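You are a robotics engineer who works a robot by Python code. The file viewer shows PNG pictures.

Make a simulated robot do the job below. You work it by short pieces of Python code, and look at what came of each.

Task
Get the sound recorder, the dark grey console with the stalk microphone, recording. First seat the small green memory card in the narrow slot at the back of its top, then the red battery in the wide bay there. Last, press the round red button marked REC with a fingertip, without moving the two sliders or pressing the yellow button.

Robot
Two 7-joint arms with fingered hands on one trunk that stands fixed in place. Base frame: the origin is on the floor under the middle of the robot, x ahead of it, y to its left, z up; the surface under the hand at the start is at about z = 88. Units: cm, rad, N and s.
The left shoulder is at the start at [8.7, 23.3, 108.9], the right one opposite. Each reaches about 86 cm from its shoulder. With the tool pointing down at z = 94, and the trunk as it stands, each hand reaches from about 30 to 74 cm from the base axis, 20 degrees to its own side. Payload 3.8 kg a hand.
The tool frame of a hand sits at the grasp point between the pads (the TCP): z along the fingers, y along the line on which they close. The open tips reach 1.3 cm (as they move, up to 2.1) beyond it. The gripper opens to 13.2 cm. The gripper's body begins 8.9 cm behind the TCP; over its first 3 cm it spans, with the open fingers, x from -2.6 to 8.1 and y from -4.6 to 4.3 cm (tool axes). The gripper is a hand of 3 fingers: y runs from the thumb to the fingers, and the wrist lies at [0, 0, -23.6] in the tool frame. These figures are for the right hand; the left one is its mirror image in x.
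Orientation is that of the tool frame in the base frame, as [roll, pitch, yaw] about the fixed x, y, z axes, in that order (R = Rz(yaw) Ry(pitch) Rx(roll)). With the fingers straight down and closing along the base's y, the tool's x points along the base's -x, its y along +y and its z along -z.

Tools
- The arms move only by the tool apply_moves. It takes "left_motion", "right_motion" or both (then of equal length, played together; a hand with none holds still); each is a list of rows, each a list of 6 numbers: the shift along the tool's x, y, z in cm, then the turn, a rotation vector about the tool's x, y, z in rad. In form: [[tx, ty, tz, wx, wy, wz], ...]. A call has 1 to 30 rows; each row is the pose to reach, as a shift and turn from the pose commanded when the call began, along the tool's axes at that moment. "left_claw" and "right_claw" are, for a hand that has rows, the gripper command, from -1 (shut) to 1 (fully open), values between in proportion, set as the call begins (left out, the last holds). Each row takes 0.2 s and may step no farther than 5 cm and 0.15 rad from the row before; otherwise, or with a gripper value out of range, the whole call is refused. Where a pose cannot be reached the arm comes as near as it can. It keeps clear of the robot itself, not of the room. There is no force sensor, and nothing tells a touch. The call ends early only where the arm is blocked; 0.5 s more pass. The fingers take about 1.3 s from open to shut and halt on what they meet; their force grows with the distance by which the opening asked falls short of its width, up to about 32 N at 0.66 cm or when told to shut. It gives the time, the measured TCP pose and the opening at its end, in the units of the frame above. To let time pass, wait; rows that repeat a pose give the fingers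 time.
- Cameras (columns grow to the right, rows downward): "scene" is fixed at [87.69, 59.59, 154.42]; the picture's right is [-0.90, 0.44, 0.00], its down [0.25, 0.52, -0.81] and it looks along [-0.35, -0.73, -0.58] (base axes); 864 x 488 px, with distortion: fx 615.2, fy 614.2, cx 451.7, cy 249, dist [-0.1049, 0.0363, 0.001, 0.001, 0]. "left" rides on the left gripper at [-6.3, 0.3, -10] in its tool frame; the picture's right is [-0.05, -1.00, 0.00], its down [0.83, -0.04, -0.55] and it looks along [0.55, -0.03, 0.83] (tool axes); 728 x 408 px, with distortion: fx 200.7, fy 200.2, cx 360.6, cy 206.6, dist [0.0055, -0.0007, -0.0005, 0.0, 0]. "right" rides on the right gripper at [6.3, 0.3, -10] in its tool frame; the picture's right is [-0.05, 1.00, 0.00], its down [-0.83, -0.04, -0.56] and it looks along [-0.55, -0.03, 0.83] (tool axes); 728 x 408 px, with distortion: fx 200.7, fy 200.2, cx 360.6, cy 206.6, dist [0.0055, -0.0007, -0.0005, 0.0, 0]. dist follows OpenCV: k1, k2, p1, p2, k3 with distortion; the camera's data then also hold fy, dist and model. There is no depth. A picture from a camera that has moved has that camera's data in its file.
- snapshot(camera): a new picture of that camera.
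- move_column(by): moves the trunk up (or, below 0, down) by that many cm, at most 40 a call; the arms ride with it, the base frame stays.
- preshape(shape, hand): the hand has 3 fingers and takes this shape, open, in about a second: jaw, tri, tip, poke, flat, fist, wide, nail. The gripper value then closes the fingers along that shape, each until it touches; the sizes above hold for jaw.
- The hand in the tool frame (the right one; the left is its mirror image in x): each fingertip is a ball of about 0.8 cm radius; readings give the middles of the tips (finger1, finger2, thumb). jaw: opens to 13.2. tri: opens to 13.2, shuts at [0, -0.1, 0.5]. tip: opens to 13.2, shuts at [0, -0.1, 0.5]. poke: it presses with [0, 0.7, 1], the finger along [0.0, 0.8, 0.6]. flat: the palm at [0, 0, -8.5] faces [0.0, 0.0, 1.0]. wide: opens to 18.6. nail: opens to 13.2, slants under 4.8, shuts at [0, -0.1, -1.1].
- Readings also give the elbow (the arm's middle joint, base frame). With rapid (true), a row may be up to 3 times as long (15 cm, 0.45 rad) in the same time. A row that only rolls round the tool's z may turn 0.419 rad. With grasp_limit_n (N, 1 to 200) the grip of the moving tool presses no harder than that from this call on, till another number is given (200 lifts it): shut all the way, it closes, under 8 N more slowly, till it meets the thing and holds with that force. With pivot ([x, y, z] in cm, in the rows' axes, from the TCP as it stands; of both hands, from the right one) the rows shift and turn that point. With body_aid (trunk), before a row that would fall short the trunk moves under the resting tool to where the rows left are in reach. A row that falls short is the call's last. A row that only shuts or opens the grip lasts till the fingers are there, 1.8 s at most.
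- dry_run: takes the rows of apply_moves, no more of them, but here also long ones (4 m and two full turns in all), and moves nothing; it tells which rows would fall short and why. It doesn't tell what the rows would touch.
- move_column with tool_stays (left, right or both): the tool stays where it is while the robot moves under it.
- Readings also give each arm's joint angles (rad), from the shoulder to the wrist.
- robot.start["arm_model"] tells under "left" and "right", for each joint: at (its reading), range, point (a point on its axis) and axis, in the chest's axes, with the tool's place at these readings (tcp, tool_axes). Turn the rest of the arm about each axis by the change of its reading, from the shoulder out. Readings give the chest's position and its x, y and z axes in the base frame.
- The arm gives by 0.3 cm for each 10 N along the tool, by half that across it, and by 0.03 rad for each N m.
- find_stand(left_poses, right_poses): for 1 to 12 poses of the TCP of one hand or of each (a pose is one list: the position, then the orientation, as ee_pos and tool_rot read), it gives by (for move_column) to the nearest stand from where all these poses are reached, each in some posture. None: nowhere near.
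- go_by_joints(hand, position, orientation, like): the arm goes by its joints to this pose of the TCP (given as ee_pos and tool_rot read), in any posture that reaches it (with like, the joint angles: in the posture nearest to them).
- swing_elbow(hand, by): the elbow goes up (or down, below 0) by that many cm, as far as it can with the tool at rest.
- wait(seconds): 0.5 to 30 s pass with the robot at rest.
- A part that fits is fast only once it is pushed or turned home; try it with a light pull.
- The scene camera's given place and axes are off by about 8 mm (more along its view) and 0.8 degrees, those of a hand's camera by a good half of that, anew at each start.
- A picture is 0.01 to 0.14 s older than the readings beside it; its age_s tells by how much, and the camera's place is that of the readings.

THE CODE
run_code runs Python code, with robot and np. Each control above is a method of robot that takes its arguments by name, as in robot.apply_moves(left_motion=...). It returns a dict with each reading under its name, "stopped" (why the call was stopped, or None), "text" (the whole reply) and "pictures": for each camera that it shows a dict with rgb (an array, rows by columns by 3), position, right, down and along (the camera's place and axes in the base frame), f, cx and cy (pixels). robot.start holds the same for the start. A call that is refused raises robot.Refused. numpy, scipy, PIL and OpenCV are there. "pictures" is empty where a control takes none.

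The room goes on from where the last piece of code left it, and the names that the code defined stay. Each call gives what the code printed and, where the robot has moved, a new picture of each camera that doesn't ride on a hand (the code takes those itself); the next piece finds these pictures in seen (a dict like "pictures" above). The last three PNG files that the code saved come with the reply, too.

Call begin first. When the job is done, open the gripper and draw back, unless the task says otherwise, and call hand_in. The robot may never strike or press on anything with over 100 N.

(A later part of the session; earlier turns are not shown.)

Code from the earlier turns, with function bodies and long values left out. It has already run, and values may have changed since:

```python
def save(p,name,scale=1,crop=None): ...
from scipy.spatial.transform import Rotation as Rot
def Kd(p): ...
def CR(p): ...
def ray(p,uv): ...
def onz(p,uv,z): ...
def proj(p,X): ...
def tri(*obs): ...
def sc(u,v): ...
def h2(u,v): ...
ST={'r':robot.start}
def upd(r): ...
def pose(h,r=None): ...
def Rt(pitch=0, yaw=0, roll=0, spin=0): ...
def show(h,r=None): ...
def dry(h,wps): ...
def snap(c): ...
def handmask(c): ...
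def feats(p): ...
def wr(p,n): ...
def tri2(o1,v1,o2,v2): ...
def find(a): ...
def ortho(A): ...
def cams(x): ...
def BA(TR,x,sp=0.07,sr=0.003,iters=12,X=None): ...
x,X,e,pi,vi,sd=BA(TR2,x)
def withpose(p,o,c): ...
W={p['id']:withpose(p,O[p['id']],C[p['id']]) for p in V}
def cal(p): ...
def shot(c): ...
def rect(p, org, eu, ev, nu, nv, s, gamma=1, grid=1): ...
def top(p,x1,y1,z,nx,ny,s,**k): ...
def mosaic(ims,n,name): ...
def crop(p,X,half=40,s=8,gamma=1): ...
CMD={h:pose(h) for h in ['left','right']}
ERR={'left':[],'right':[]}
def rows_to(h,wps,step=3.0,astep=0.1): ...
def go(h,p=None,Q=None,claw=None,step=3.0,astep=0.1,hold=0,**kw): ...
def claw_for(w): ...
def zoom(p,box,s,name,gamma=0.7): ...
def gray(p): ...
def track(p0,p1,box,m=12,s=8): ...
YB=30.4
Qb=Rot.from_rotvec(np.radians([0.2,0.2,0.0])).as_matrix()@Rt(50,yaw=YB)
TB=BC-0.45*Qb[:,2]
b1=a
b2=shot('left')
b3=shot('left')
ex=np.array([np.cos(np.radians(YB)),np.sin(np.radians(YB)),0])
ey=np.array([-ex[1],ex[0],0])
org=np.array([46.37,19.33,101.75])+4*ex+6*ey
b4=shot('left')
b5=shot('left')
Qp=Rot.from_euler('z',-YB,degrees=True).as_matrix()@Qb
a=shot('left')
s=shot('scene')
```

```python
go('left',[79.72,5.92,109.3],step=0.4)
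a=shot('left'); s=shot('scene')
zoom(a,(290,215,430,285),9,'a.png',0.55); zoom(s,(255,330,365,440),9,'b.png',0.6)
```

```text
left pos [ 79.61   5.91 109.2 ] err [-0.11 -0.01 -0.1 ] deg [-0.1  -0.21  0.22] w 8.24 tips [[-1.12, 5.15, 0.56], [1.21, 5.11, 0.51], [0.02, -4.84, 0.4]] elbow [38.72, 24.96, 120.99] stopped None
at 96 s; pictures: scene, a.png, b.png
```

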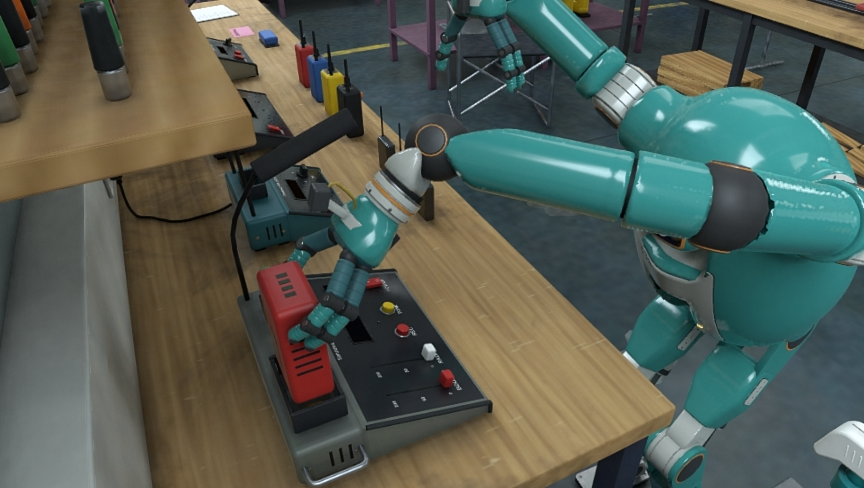

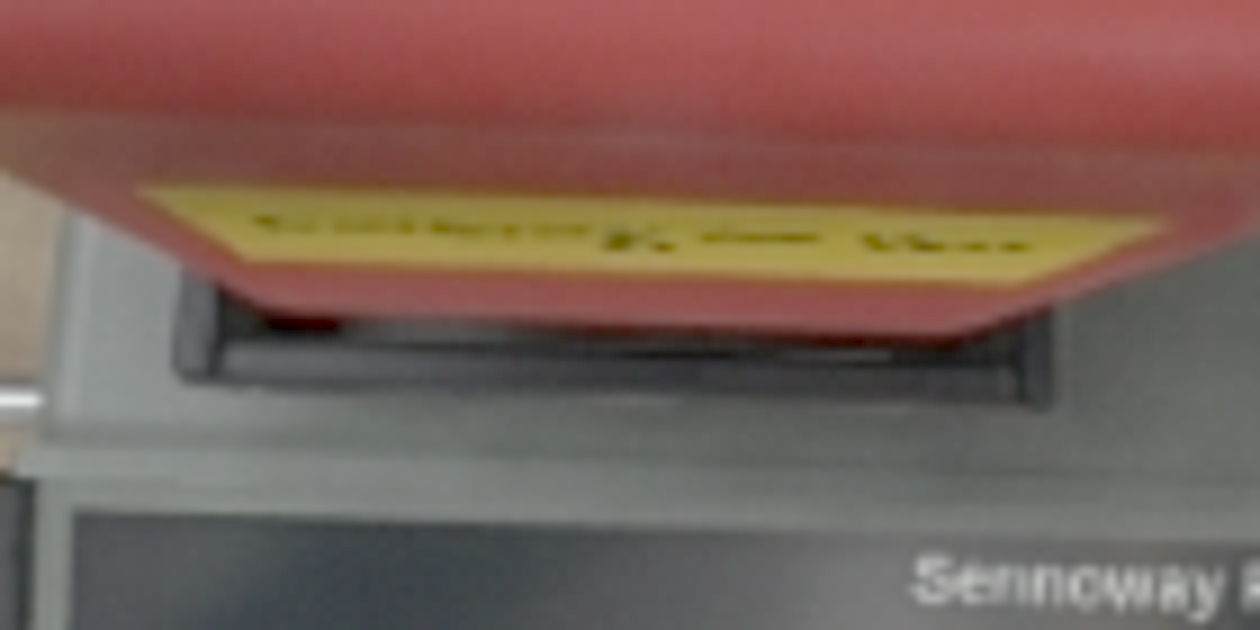

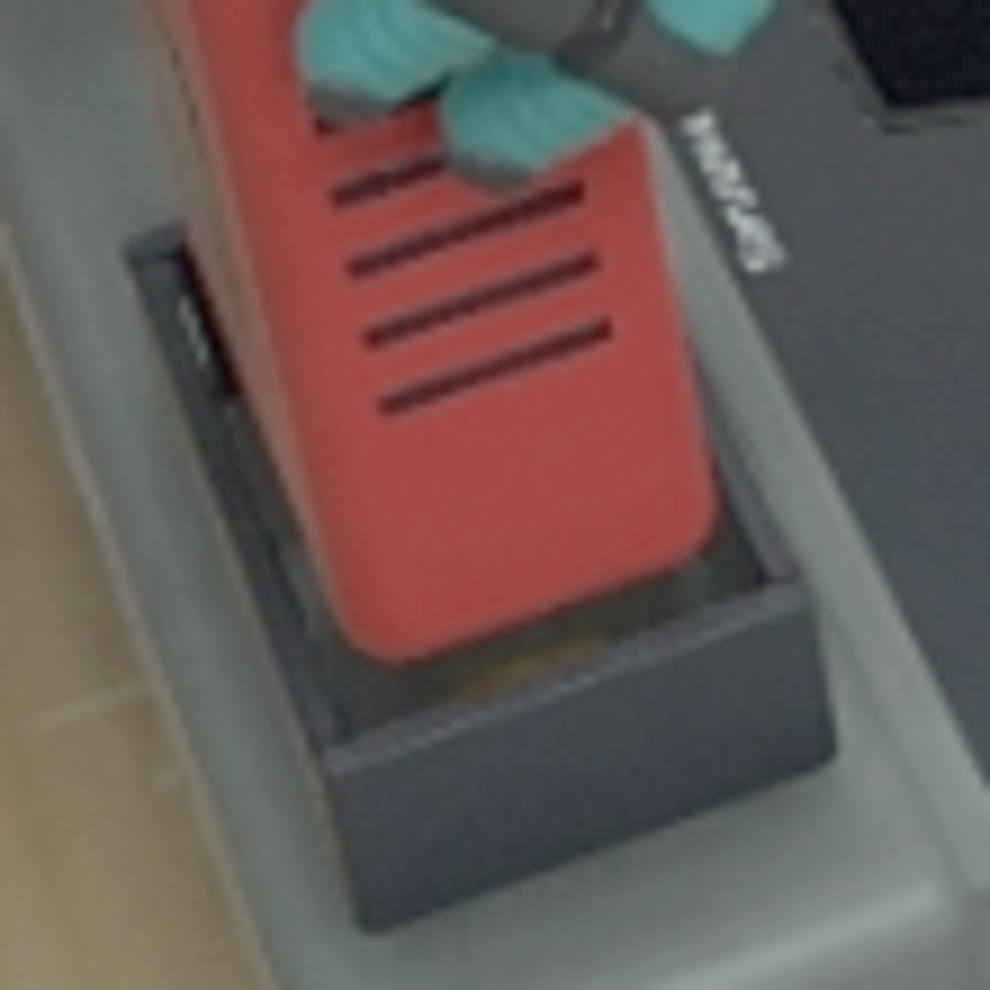

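```python
for z in [108.5,107.5,106.5,105.9,105.5,105.1]:
    r=go('left',[79.76,5.92,z],step=0.3)
    a=shot('left'); print('  slip',track(b5,a,(305,145,430,195)))
    if r['stopped'] or ERR['left'][-1][2]>0.3: break
s=shot('scene')
save(a,'a.png',2); zoom(s,(230,240,420,450),5,'b.png')
```

```text
left pos [ 79.64   6.01 108.52] err [-0.12  0.09  0.02] deg [-0.1  -0.21  0.11] w 8.24 tips [[-1.12, 5.15, 0.56], [1.21, 5.11, 0.51], [0.02, -4.84, 0.4]] elbow [38.93, 24.93, 120.86] stopped None
  slip (0.0, 0.0, 0.94)
left pos [ 79.8    6.06 107.47] err [ 0.04  0.14 -0.03] deg [-0.1  -0.21  0.22] w 8.24 tips [[-1.12, 5.15, 0.56], [1.21, 5.11, 0.51], [0.02, -4.84, 0.4]] elbow [39.16, 25.39, 120.54] stopped None
  slip (0.0, 0.0, 0.94)
left pos [ 79.76   5.95 106.67] err [0.   0.03 0.17] deg [-0.1  -0.21  0.22] w 8.24 tips [[-1.12, 5.15, 0.56], [1.21, 5.11, 0.51], [0.02, -4.84, 0.4]] elbow [39.13, 25.57, 120.09] stopped None
  slip (0.0, 0.0, 0.94)
left pos [ 79.74   6.   105.82] err [-0.02  0.08 -0.08] deg [-0.1  -0.21  0.11] w 8.24 tips [[-1.12, 5.15, 0.56], [1.21, 5.11, 0.51], [0.02, -4.84, 0.4]] elbow [39.18, 25.43, 119.97] stopped None
  slip (0.0, 0.0, 0.95)
left pos [ 79.76   5.94 105.79] err [0.   0.02 0.29] deg [-0.07 -0.26  0.15] w 8.24 tips [[-1.12, 5.15, 0.56], [1.21, 5.11, 0.51], [0.02, -4.84, 0.4]] elbow [39.18, 25.58, 119.81] stopped None
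  slip (0.0, 0.125, 0.94)
left pos [ 79.81   6.08 105.68] err [0.05 0.16 0.58] deg [-0.18 -0.61  0.08] w 8.24 tips [[-1.12, 5.15, 0.56], [1.21, 5.11, 0.51], [0.02, -4.84, 0.4]] elbow [39.21, 25.69, 119.67] stopped None
  slip (0.0, -0.25, 0.94)
at 102 s; pictures: scene, a.png, b.png
```

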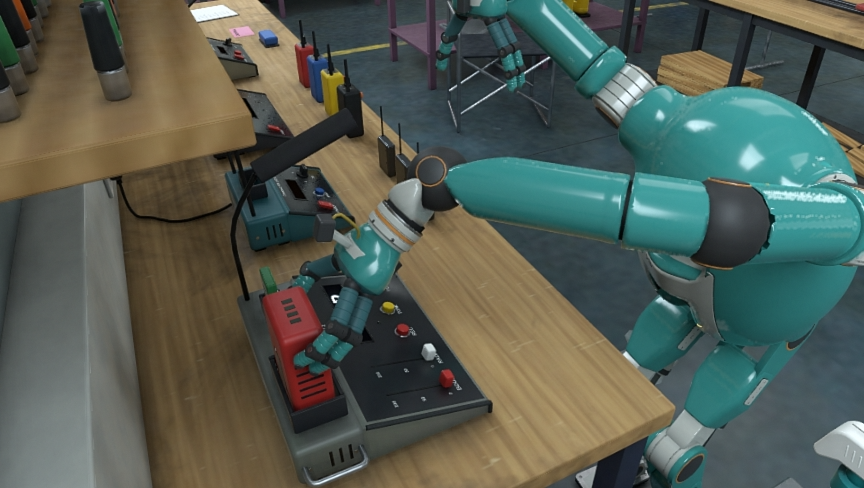

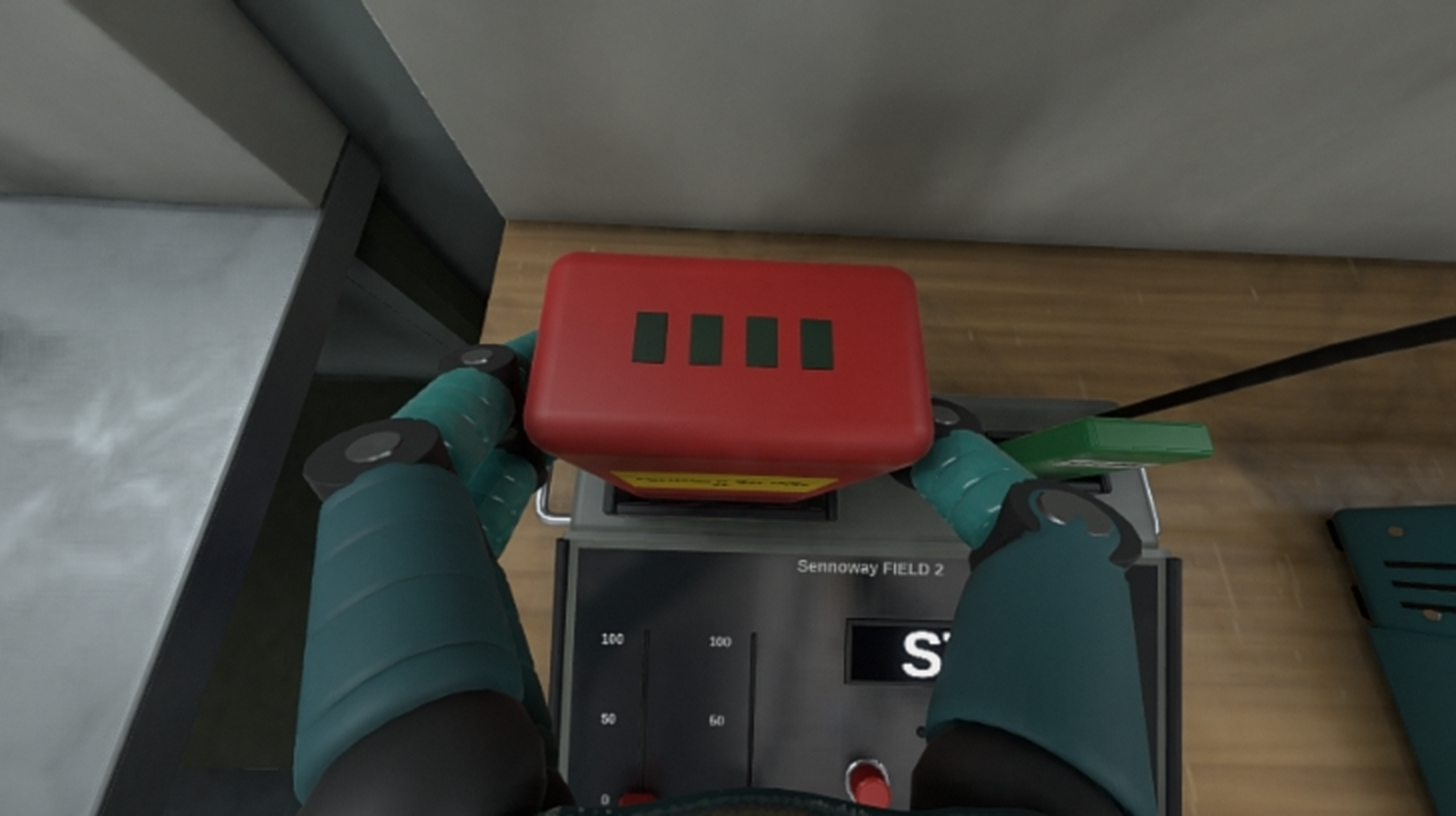

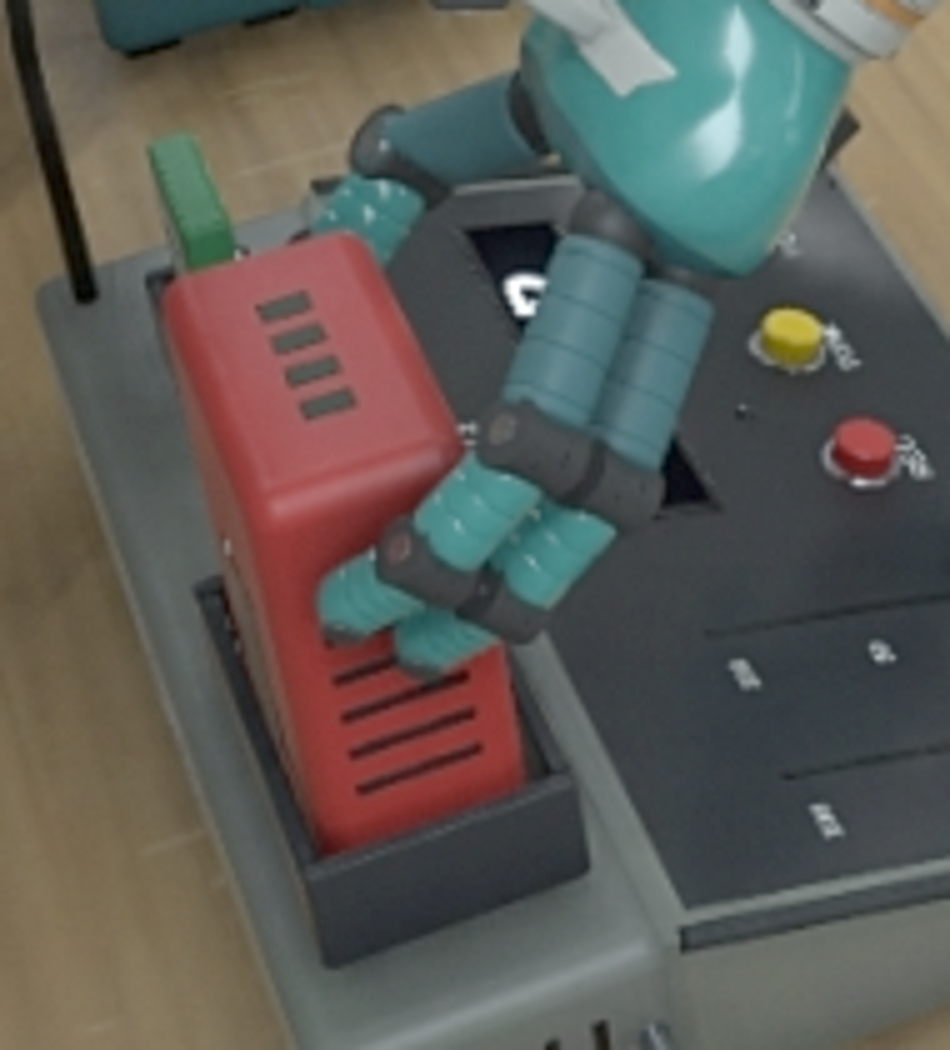

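```python
go('left',[79.76,5.92,105.6],step=0.3)
go('left',claw=claw_for(11.5),hold=5)
go('left',[72,5.92,111],step=1)
go('left',[64,0,108],Rt(30),step=2)
a=shot('left'); s=shot('scene')
save(a,'a.png',2); zoom(s,(230,240,500,450),4,'b.png',0.9)
```

```text
left pos [ 79.77   6.08 105.71] err [0.01 0.16 0.11] deg [-0.1  -0.21  0.05] w 8.24 tips [[-1.12, 5.15, 0.56], [1.21, 5.11, 0.51], [0.02, -4.84, 0.4]] elbow [38.94, 25.72, 119.7] stopped None
left pos [ 79.72   6.   105.59] err [-0.04  0.08 -0.01] deg [-0.18 -0.32  0.14] w 11.58 tips [[-1.27, 6.53, 0.61], [1.22, 6.5, 0.56], [-0.03, -6.68, 0.38]] elbow [39.25, 25.55, 119.52] stopped None
left pos [ 71.96   6.06 111.02] err [-0.04  0.14  0.02] deg [-0.22 -0.32  0.09] w 11.58 tips [[-1.27, 6.53, 0.61], [1.17, 6.58, 0.63], [-0.03, -6.68, 0.38]] elbow [36.13, 29.86, 125.03] stopped None
left pos [ 63.98   0.08 108.01] err [-0.02  0.08  0.01] deg [-0.23 -0.37  0.02] w 11.58 tips [[-1.27, 6.53, 0.61], [1.17, 6.58, 0.63], [-0.03, -6.68, 0.38]] elbow [36.89, 25.52, 125.11] stopped None
at 110 s; pictures: scene, a.png, b.png
```

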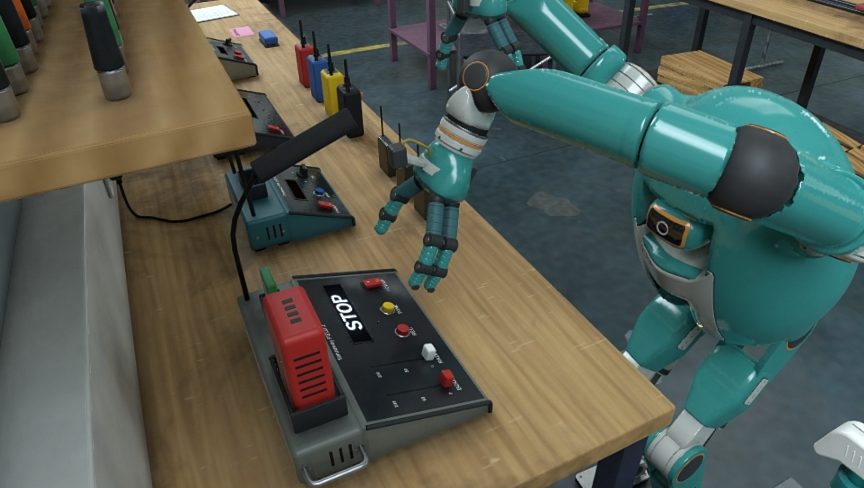

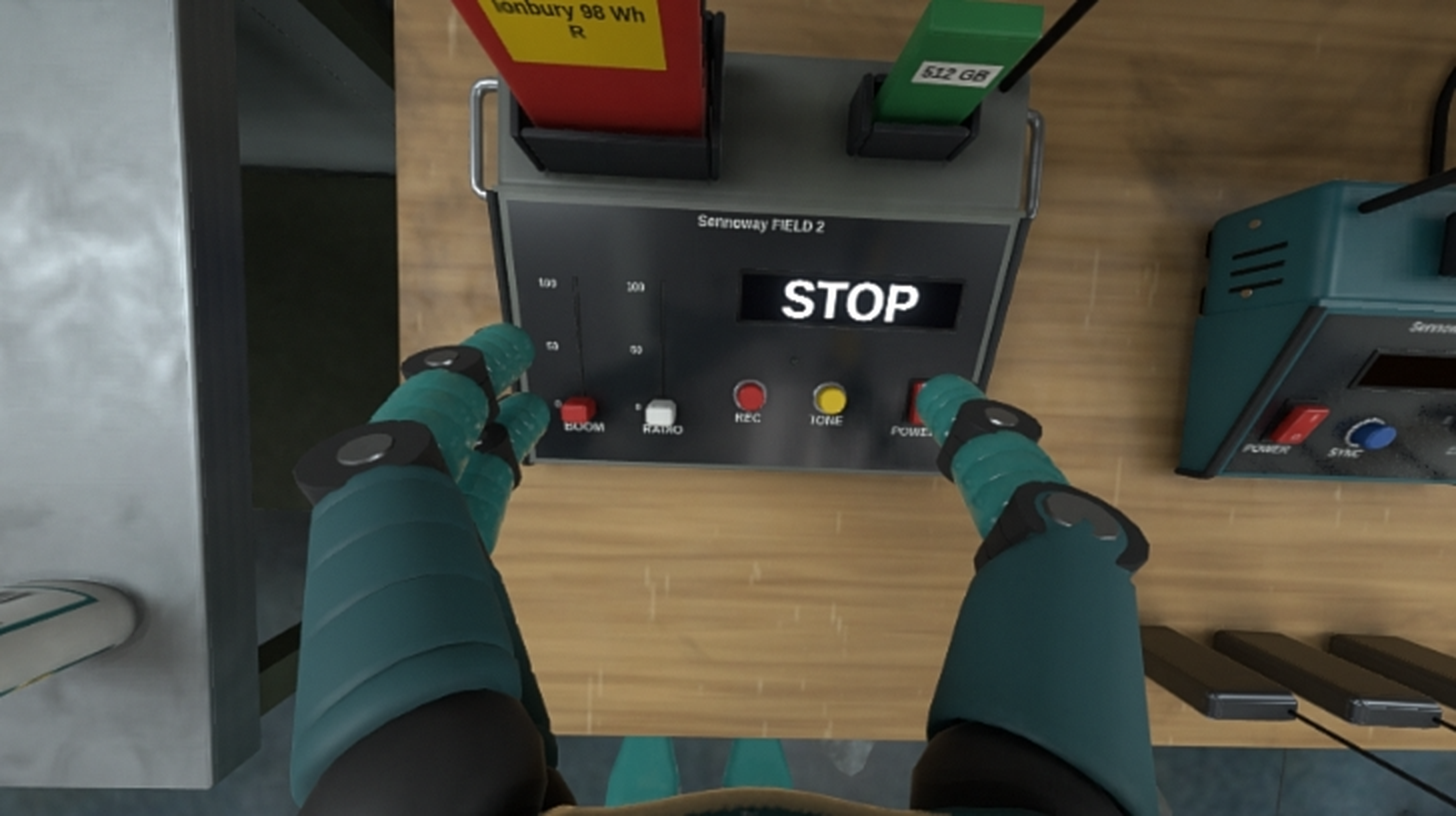

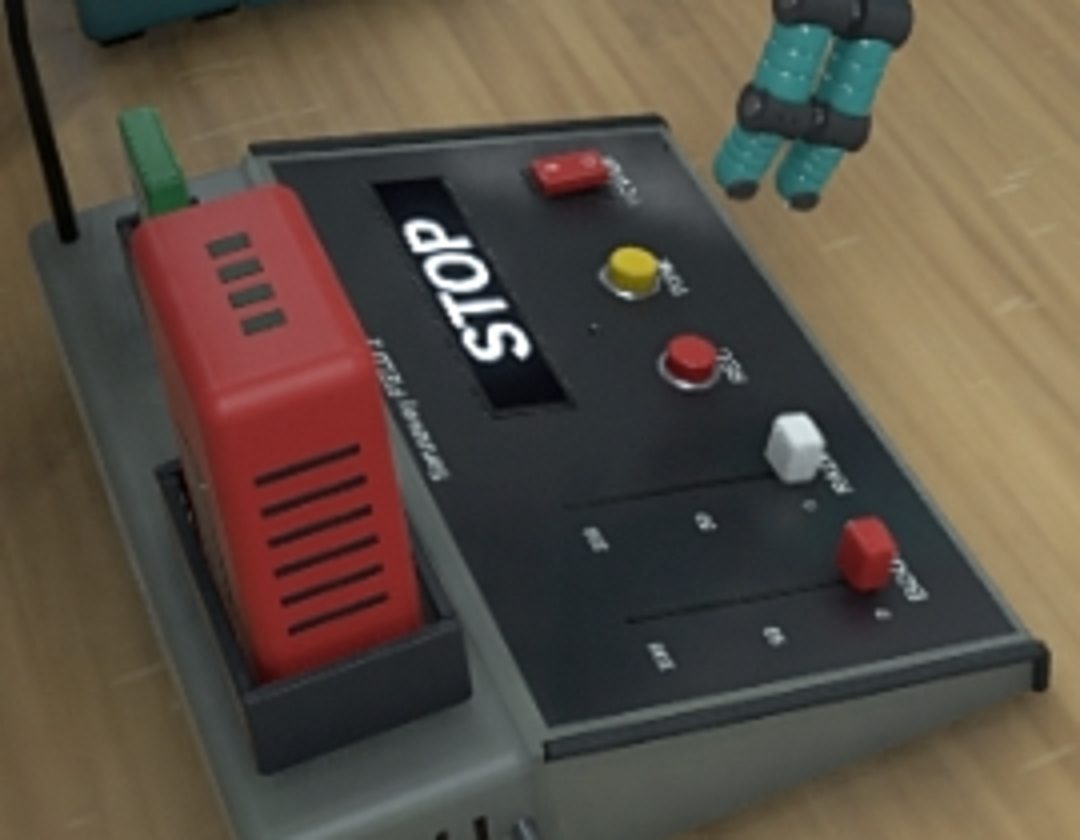

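```python
pa=a
sel=X[(X[:,0]>60)&(X[:,0]<75)&(X[:,1]>-16)&(X[:,1]<13)&(X[:,2]>89)&(X[:,2]<96)]
A=np.c_[np.ones(len(sel)),sel[:,0]-64,sel[:,1]]; w=np.ones(len(sel))
for i in range(20):
    co=np.linalg.lstsq(A*w[:,None],sel[:,2]*w,rcond=None)[0]; w=1/np.sqrt(1+((A@co-sel[:,2])/0.08)**2)
print(len(sel),co,np.degrees(np.arctan(co[1])))
sl=np.arctan(co[1]); pu=np.array([np.cos(sl),0,np.sin(sl)]); pn=np.array([-np.sin(sl),0,np.cos(sl)])
P0=np.array([64,0,co[0]])
ims=[]
for hgt in [1.0,1.3]:
    for p in [pa,W[8],W[13],b5,W[15],W[0]]:
        ims.append(rect(p,P0+pn*hgt+pu*3+np.array([0,1,0]),[0,-1,0],-pu,6,6,40))
mosaic(ims,6,'a.png')
r=upd(robot.preshape(shape='poke',hand='left')); print(r['text'])
a=shot('left'); save(a,'b.png',2)
```

```text
209 [92.152  0.261  0.001] 14.609986227718876
time: 111.7
left_ee_pos: [64.01, 0.07, 107.99]
left_tool_rot: [-3.137, 0.53, -3.139]
left_width: 0.0
left_shape: poke
left_fingertips: [[-1.22, 1.48, -1.73], [1.22, 1.63, -1.77], [0.02, 2.71, -1.41]]
left_joint angles: [2.482, 0.707, -1.548, 1.309, -1.55, 1.403, -0.424]
left_elbow: [36.98, 25.6, 125.14]
right_ee_pos: [39.79, -24.08, 119.92]
right_tool_rot: [3.136, -0.005, -2.705]
right_width: 13.21
right_shape: jaw
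right_fingertips: [[1.18, 7.36, 0.58], [-1.22, 7.37, 0.52], [-0.04, -7.47, 0.34]]
right_joint angles: [2.834, 1.401, -1.597, 1.665, 2.281, -2.002, -1.04]
right_elbow: [23.39, -44.54, 129.21]
trunk travel left (down, up): [-38.0, 10.1]
chest position: [3.9, 0.04, 108.03]
chest axes: [[0.8978, 0.0, -0.4404], [0.0, 1.0, 0.0], [0.4404, 0.0, 0.8978]]
at 112 s; pictures: scene, a.png, b.png
```

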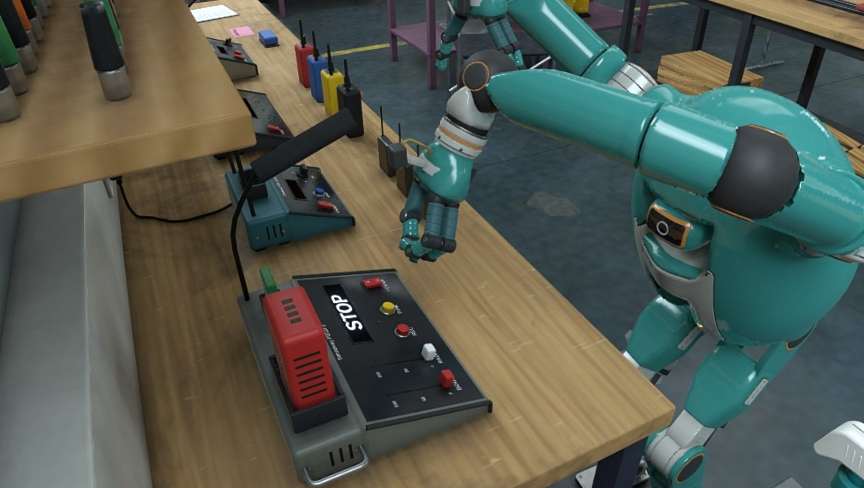

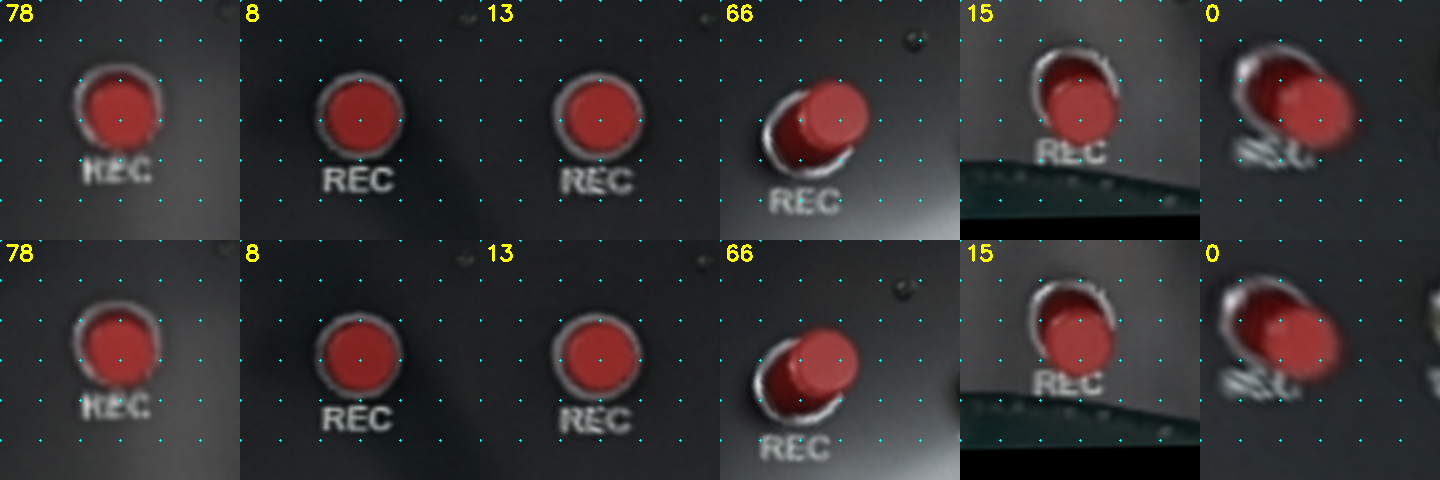

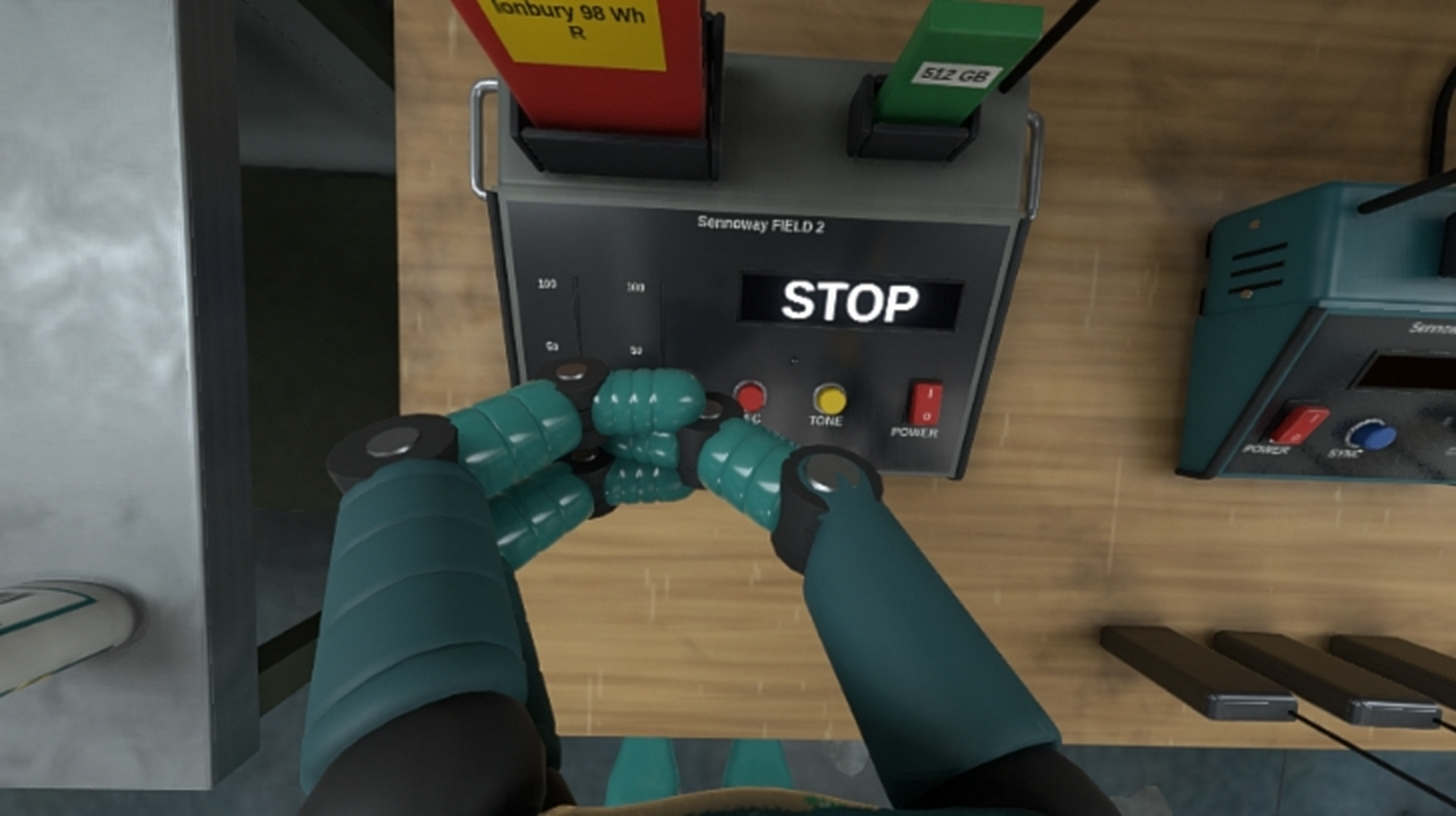

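```python
r=upd(robot.wait(seconds=2)); print(r['left_fingertips'],r['left_width'],r['left_shape'])
a=shot('left'); save(a,'a.png',2)
s=shot('scene'); zoom(s,(360,130,500,290),6,'b.png',0.9)
```

```text
[[-1.28, 1.64, -2.05], [1.22, 1.59, -1.99], [0.01, 2.68, -1.63]] 0.0 poke
at 114 s; pictures: scene, a.png, b.png
```

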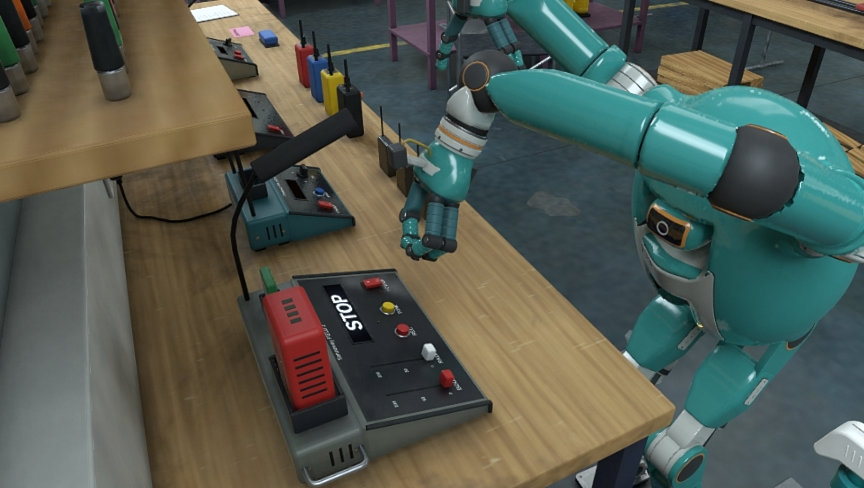

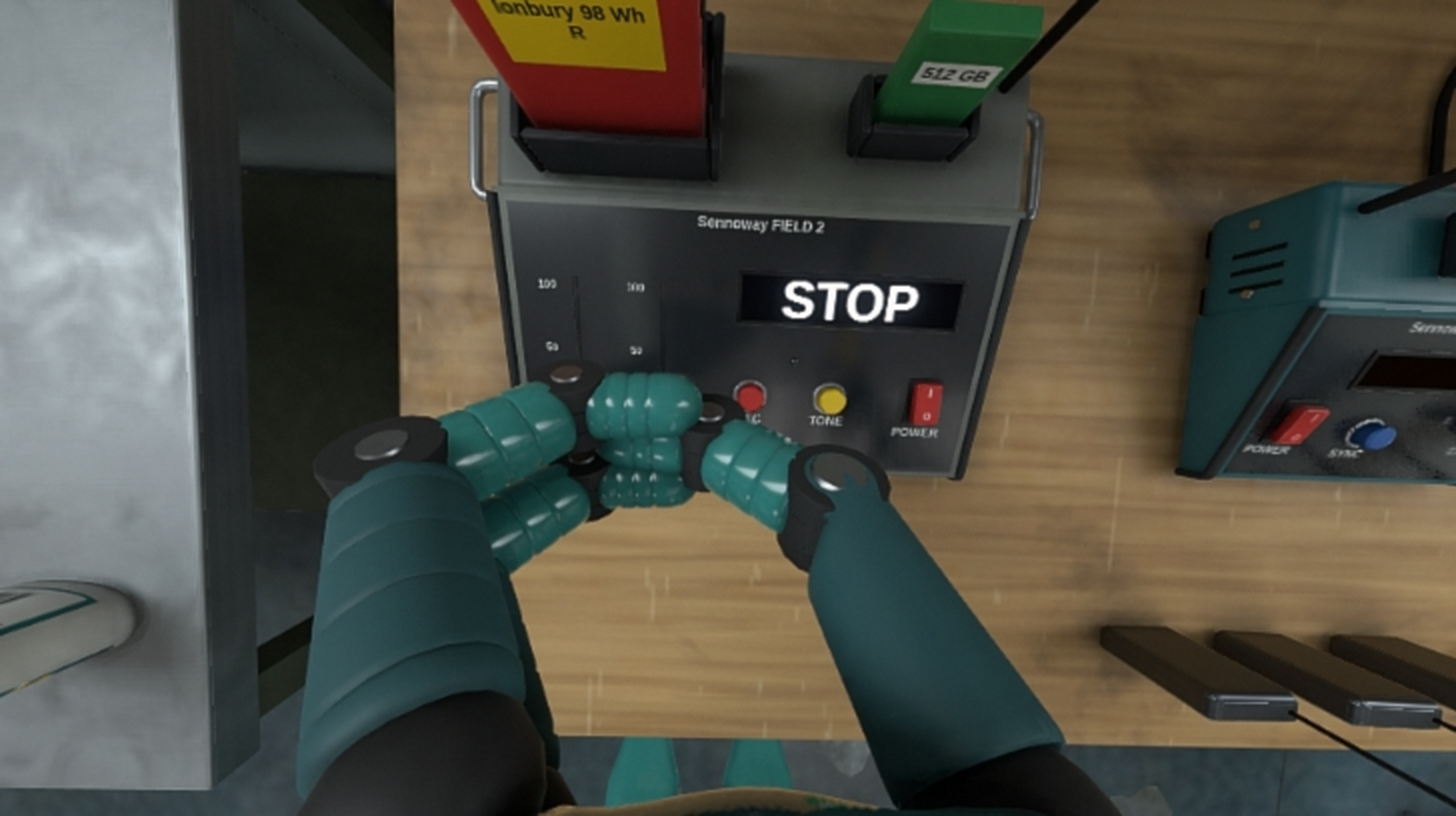

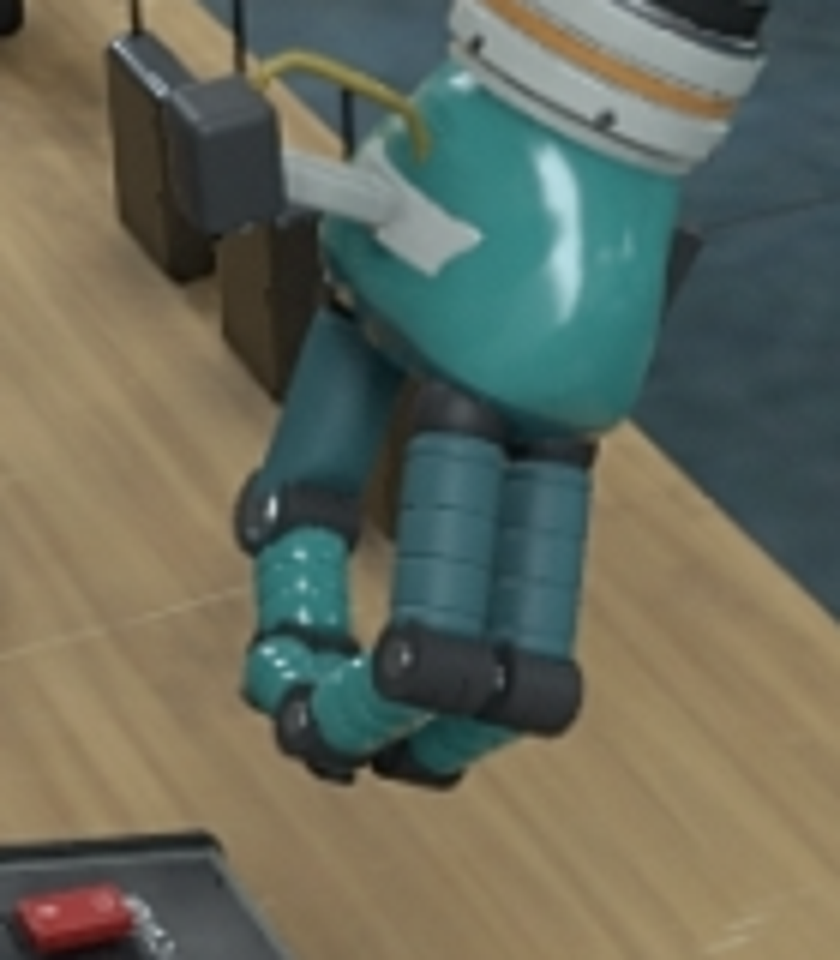

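```python
r=upd(robot.preshape(shape='jaw',hand='left')); print(r['left_fingertips'],r['left_width'],r['left_shape'])
go('left',claw=1,grasp_limit_n=200,hold=5)
r=upd(robot.preshape(shape='poke',hand='left')); print(r['left_fingertips'],r['left_width'],r['left_shape'])
r=upd(robot.wait(seconds=1)); print(r['left_fingertips'],r['left_width'],r['left_shape'])
a=shot('left'); save(a,'a.png',2)
```

```text
[[-1.2, 6.94, 0.64], [1.2, 6.97, 0.62], [0.1, -7.24, 0.53]] 13.0 jaw
left pos [ 64.01   0.07 107.99] err [ 0.01  0.07 -0.01] deg [-0.23 -0.37  0.02] w 13.14 tips [[-1.22, 7.41, 0.47], [1.19, 7.32, 0.48], [0.04, -7.49, 0.43]] elbow [36.98, 25.6, 125.14] stopped None
[[-1.21, 1.51, -1.84], [1.23, 1.59, -1.75], [-0.01, 2.75, -1.35]] 0.0 poke
[[-1.23, 1.48, -2.01], [1.16, 1.56, -2.01], [-0.06, 2.73, -1.63]] 0.0 poke
at 119 s; pictures: scene, a.png
```

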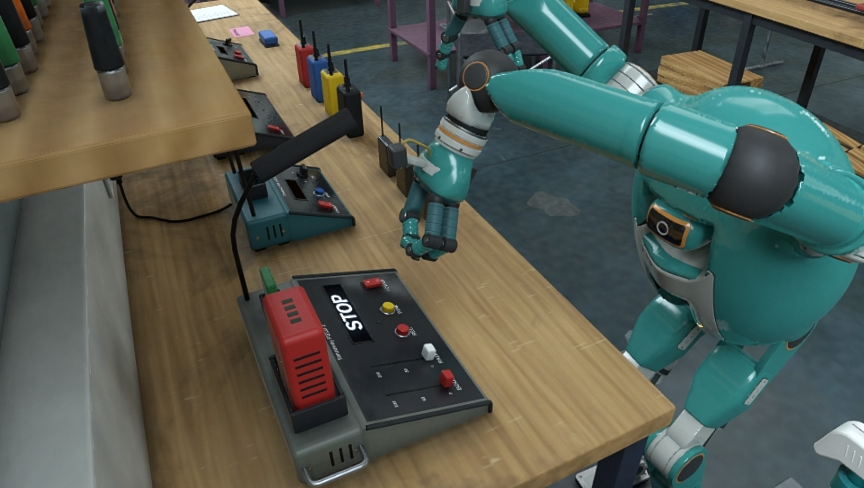

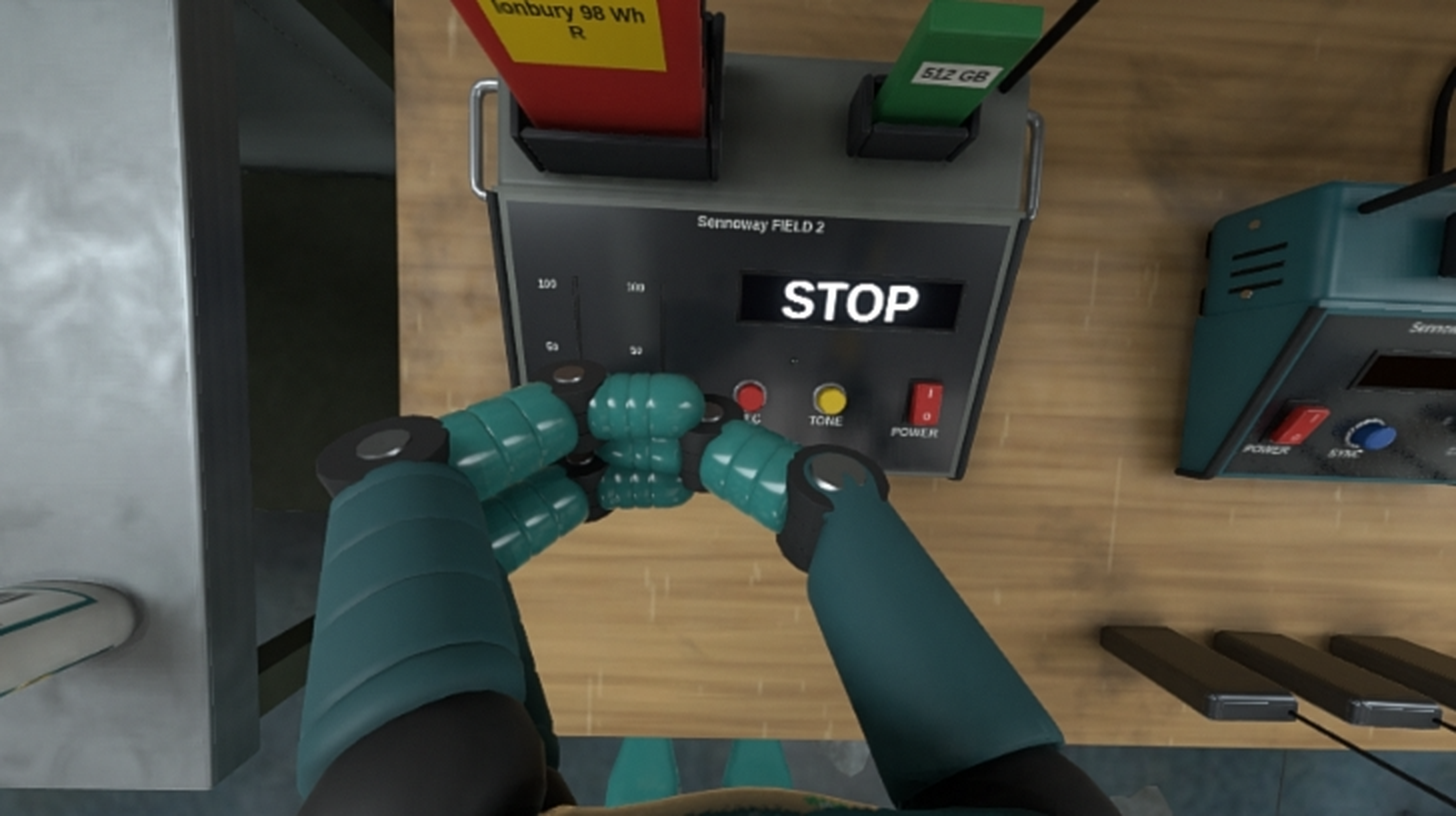

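```python
def ps(s):
    robot.preshape(shape=s,hand='left'); r=upd(robot.wait(seconds=1)); print(s,r['left_fingertips'],r['left_width'],r['stopped']); return r
ims=[]
def pic(): ims.append(np.asarray(shot('left')['rgb']).astype(np.uint8))
ps('jaw'); ps('flat'); pic(); ps('poke'); pic()
th=ST['r']['left_fingertips'][2]
if th[2]<0:
    ps('jaw'); ps('fist'); pic(); ps('poke'); pic()
mosaic(ims,2,'a.png')
```

```text
jaw [[-1.27, 7.34, 0.53], [1.23, 7.42, 0.59], [0.05, -7.56, 0.4]] 13.03 None
flat [[-1.14, 2.46, 1.58], [1.16, 2.51, 1.59], [-0.04, 2.33, 0.12]] 0.0 None
poke [[-1.22, 1.46, -2.0], [1.2, 1.64, -2.01], [-0.05, 2.63, -1.51]] 0.0 None
jaw [[-1.28, 7.42, 0.57], [1.23, 7.42, 0.55], [-0.04, -7.54, 0.3]] 13.14 None
fist [[-1.28, -3.45, -7.47], [1.21, -3.43, -7.64], [0.04, 0.73, -0.57]] 0.0 None
poke [[-1.2, -1.35, -4.36], [1.08, -1.39, -4.48], [0.03, 4.2, -2.22]] 0.0 None
at 131 s; pictures: scene, a.png
```

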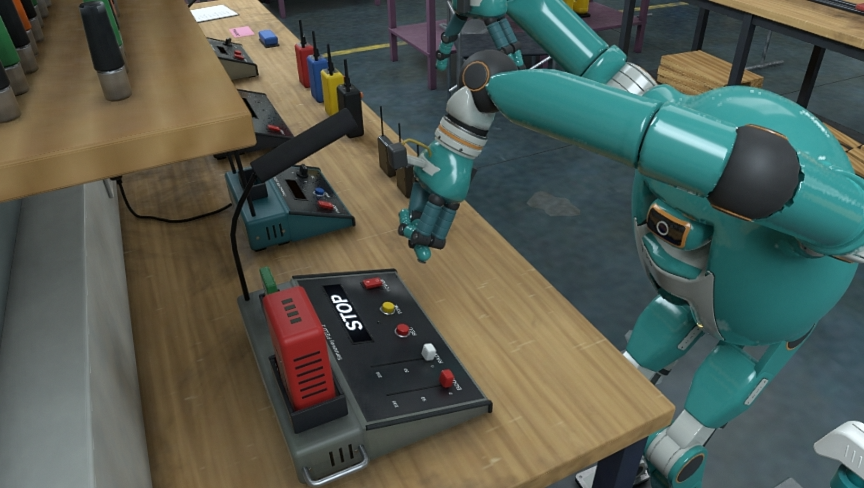

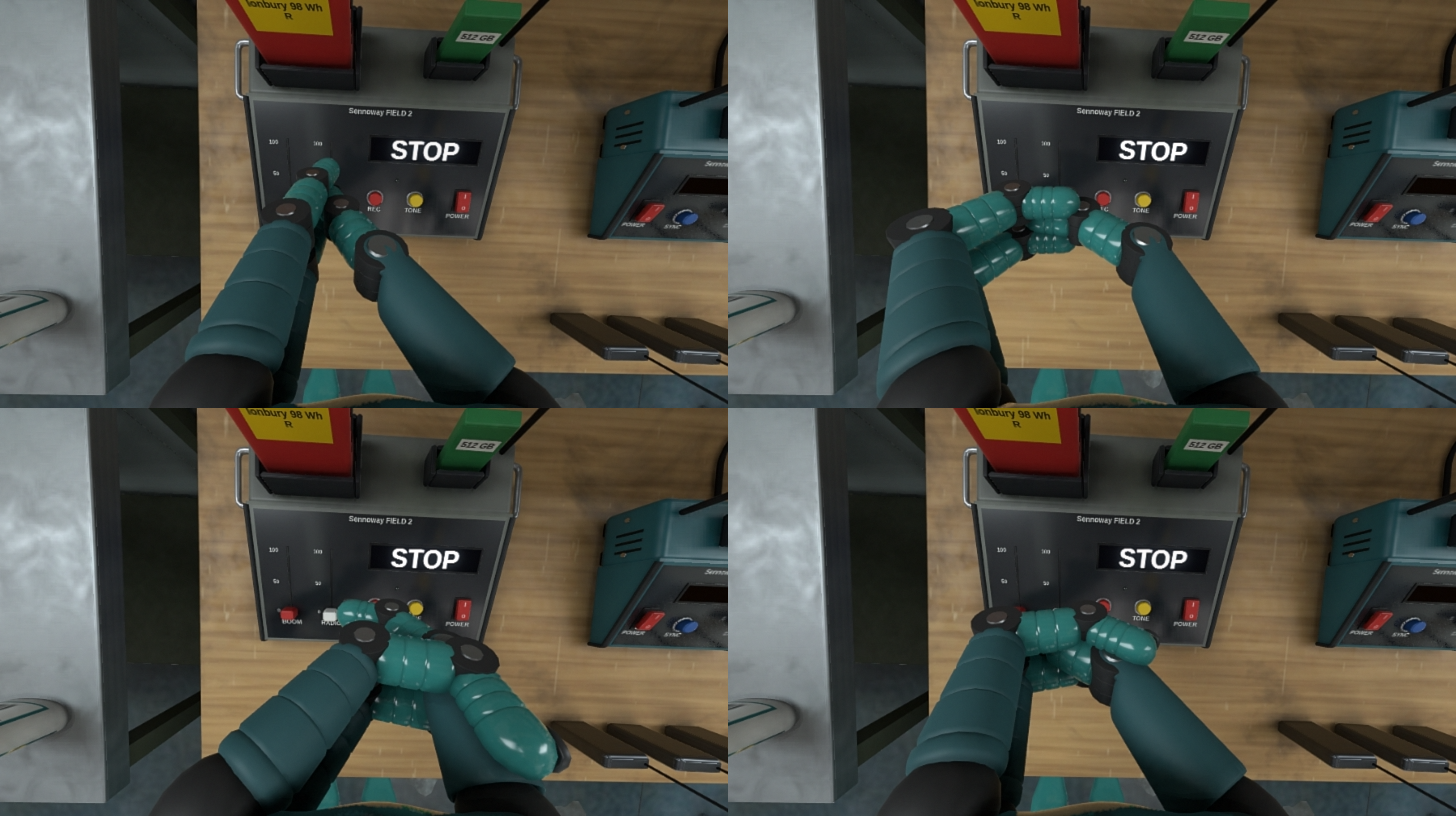

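```python
ims=[]
r=upd(robot.wait(seconds=2)); print(r['left_fingertips'])
go('left',claw=1,hold=10); pic()
go('left',claw=-1,hold=10); pic()
r=upd(robot.wait(seconds=1)); print(r['left_fingertips'])
mosaic(ims,2,'a.png')
```

```text
[[-1.12, -1.37, -4.33], [1.08, -1.39, -4.48], [-0.08, 4.07, -2.1]]
left pos [ 64.01   0.07 107.99] err [ 0.01  0.07 -0.01] deg [-0.23 -0.37  0.02] w 0.0 tips [[-1.12, -1.37, -4.33], [1.08, -1.39, -4.48], [-0.08, 4.07, -2.1]] elbow [36.98, 25.6, 125.14] stopped None
left pos [ 64.01   0.07 107.99] err [ 0.01  0.07 -0.01] deg [-0.23 -0.37  0.02] w 0.0 tips [[-1.12, -1.37, -4.33], [1.08, -1.39, -4.48], [-0.08, 4.07, -2.1]] elbow [36.98, 25.6, 125.14] stopped None
[[-1.12, -1.37, -4.33], [1.08, -1.39, -4.48], [-0.01, 4.11, -1.97]]
at 140 s; pictures: scene, a.png
```

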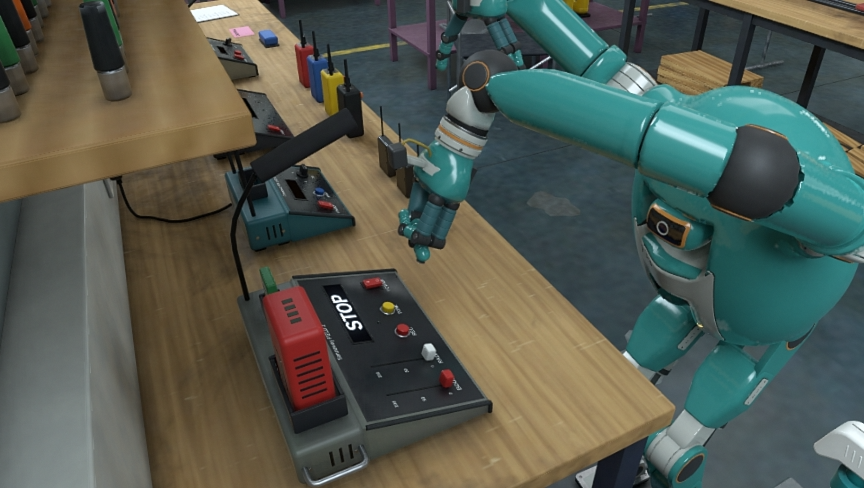

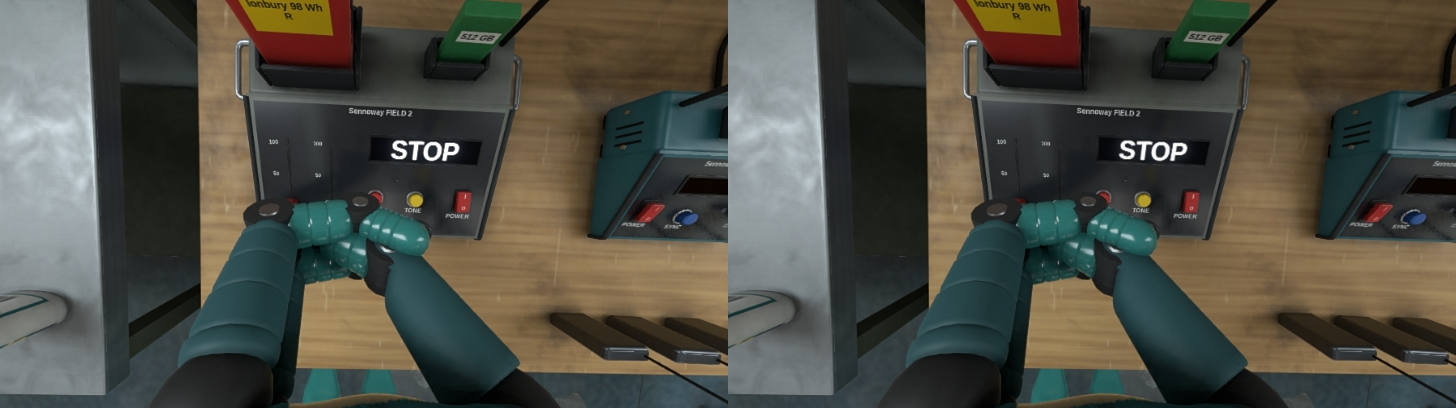

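```python
ps('jaw'); r=go('left',claw=1,hold=5)
tips=np.array(r['left_fingertips'])
assert tips[2,1]<-7 and tips[0,1]>7
REC=P0+pn*1.08+pu*0.11+np.array([0,-2.0,0]); print('REC top',REC)
Qr=Rt(14.6)@Rot.from_euler('x',-20,degrees=True).as_matrix()
if (Qr@np.array([0,-1,0]))@pn>0: Qr=Rt(14.6)@Rot.from_euler('x',20,degrees=True).as_matrix()
TH=np.array([0,-7.5,0.4])
def tcp_for(hh): return REC+pn*(0.8+hh)-Qr@TH
T=tcp_for(0); print('tcp',T,'wrist',T+Qr@[0,0,-23.6],'fingers',T+Qr@[1.2,7.4,.5],T+Qr@[-1.2,7.4,.5],'cam',T+Qr@[-8.1,0,-10])
dry('left',[(tcp_for(4),Qr),(tcp_for(-1),Qr)])
go('left',tcp_for(8),Qr,step=1.5)
go('left',tcp_for(4),Qr,step=1)
a=shot('left'); save(a,'a.png',2)
```

```text
jaw [[-1.18, 7.41, 0.43], [1.24, 7.39, 0.47], [0.05, -7.52, 0.4]] 13.2 None
left pos [ 64.01   0.07 107.99] err [ 0.01  0.07 -0.01] deg [-0.23 -0.37  0.02] w 13.2 tips [[-1.18, 7.41, 0.43], [1.24, 7.39, 0.47], [0.05, -7.52, 0.4]] elbow [36.98, 25.6, 125.14] stopped None
REC top [63.834 -2.    93.225]
tcp [62.891  4.911 96.845] wrist [ 57.301  -3.161 118.306] fingers [61.21  12.036 98.537] [63.533 12.036 99.142] cam [ 68.361   1.491 107.981]
every row is in reach
left fingertips at the last pose, as now bent (base frame): [[63.8, 12.1, 98.1], [61.5, 12.1, 97.5], [64.0, -2.0, 93.0]]
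left pos [ 60.97   5.03 104.57] err [ 0.1   0.12 -0.02] deg [-0.14 -0.12 -0.13] w 13.2 tips [[-1.18, 7.41, 0.43], [1.24, 7.39, 0.47], [0.05, -7.52, 0.4]] elbow [37.32, 20.75, 123.7] stopped None
left pos [ 61.91   4.91 100.58] err [ 0.03 -0.   -0.14] deg [-0.14 -0.13 -0.  ] w 13.2 tips [[-1.18, 7.41, 0.43], [1.24, 7.39, 0.47], [0.05, -7.52, 0.4]] elbow [38.14, 20.66, 122.06] stopped None
at 146 s; pictures: scene, a.png
```

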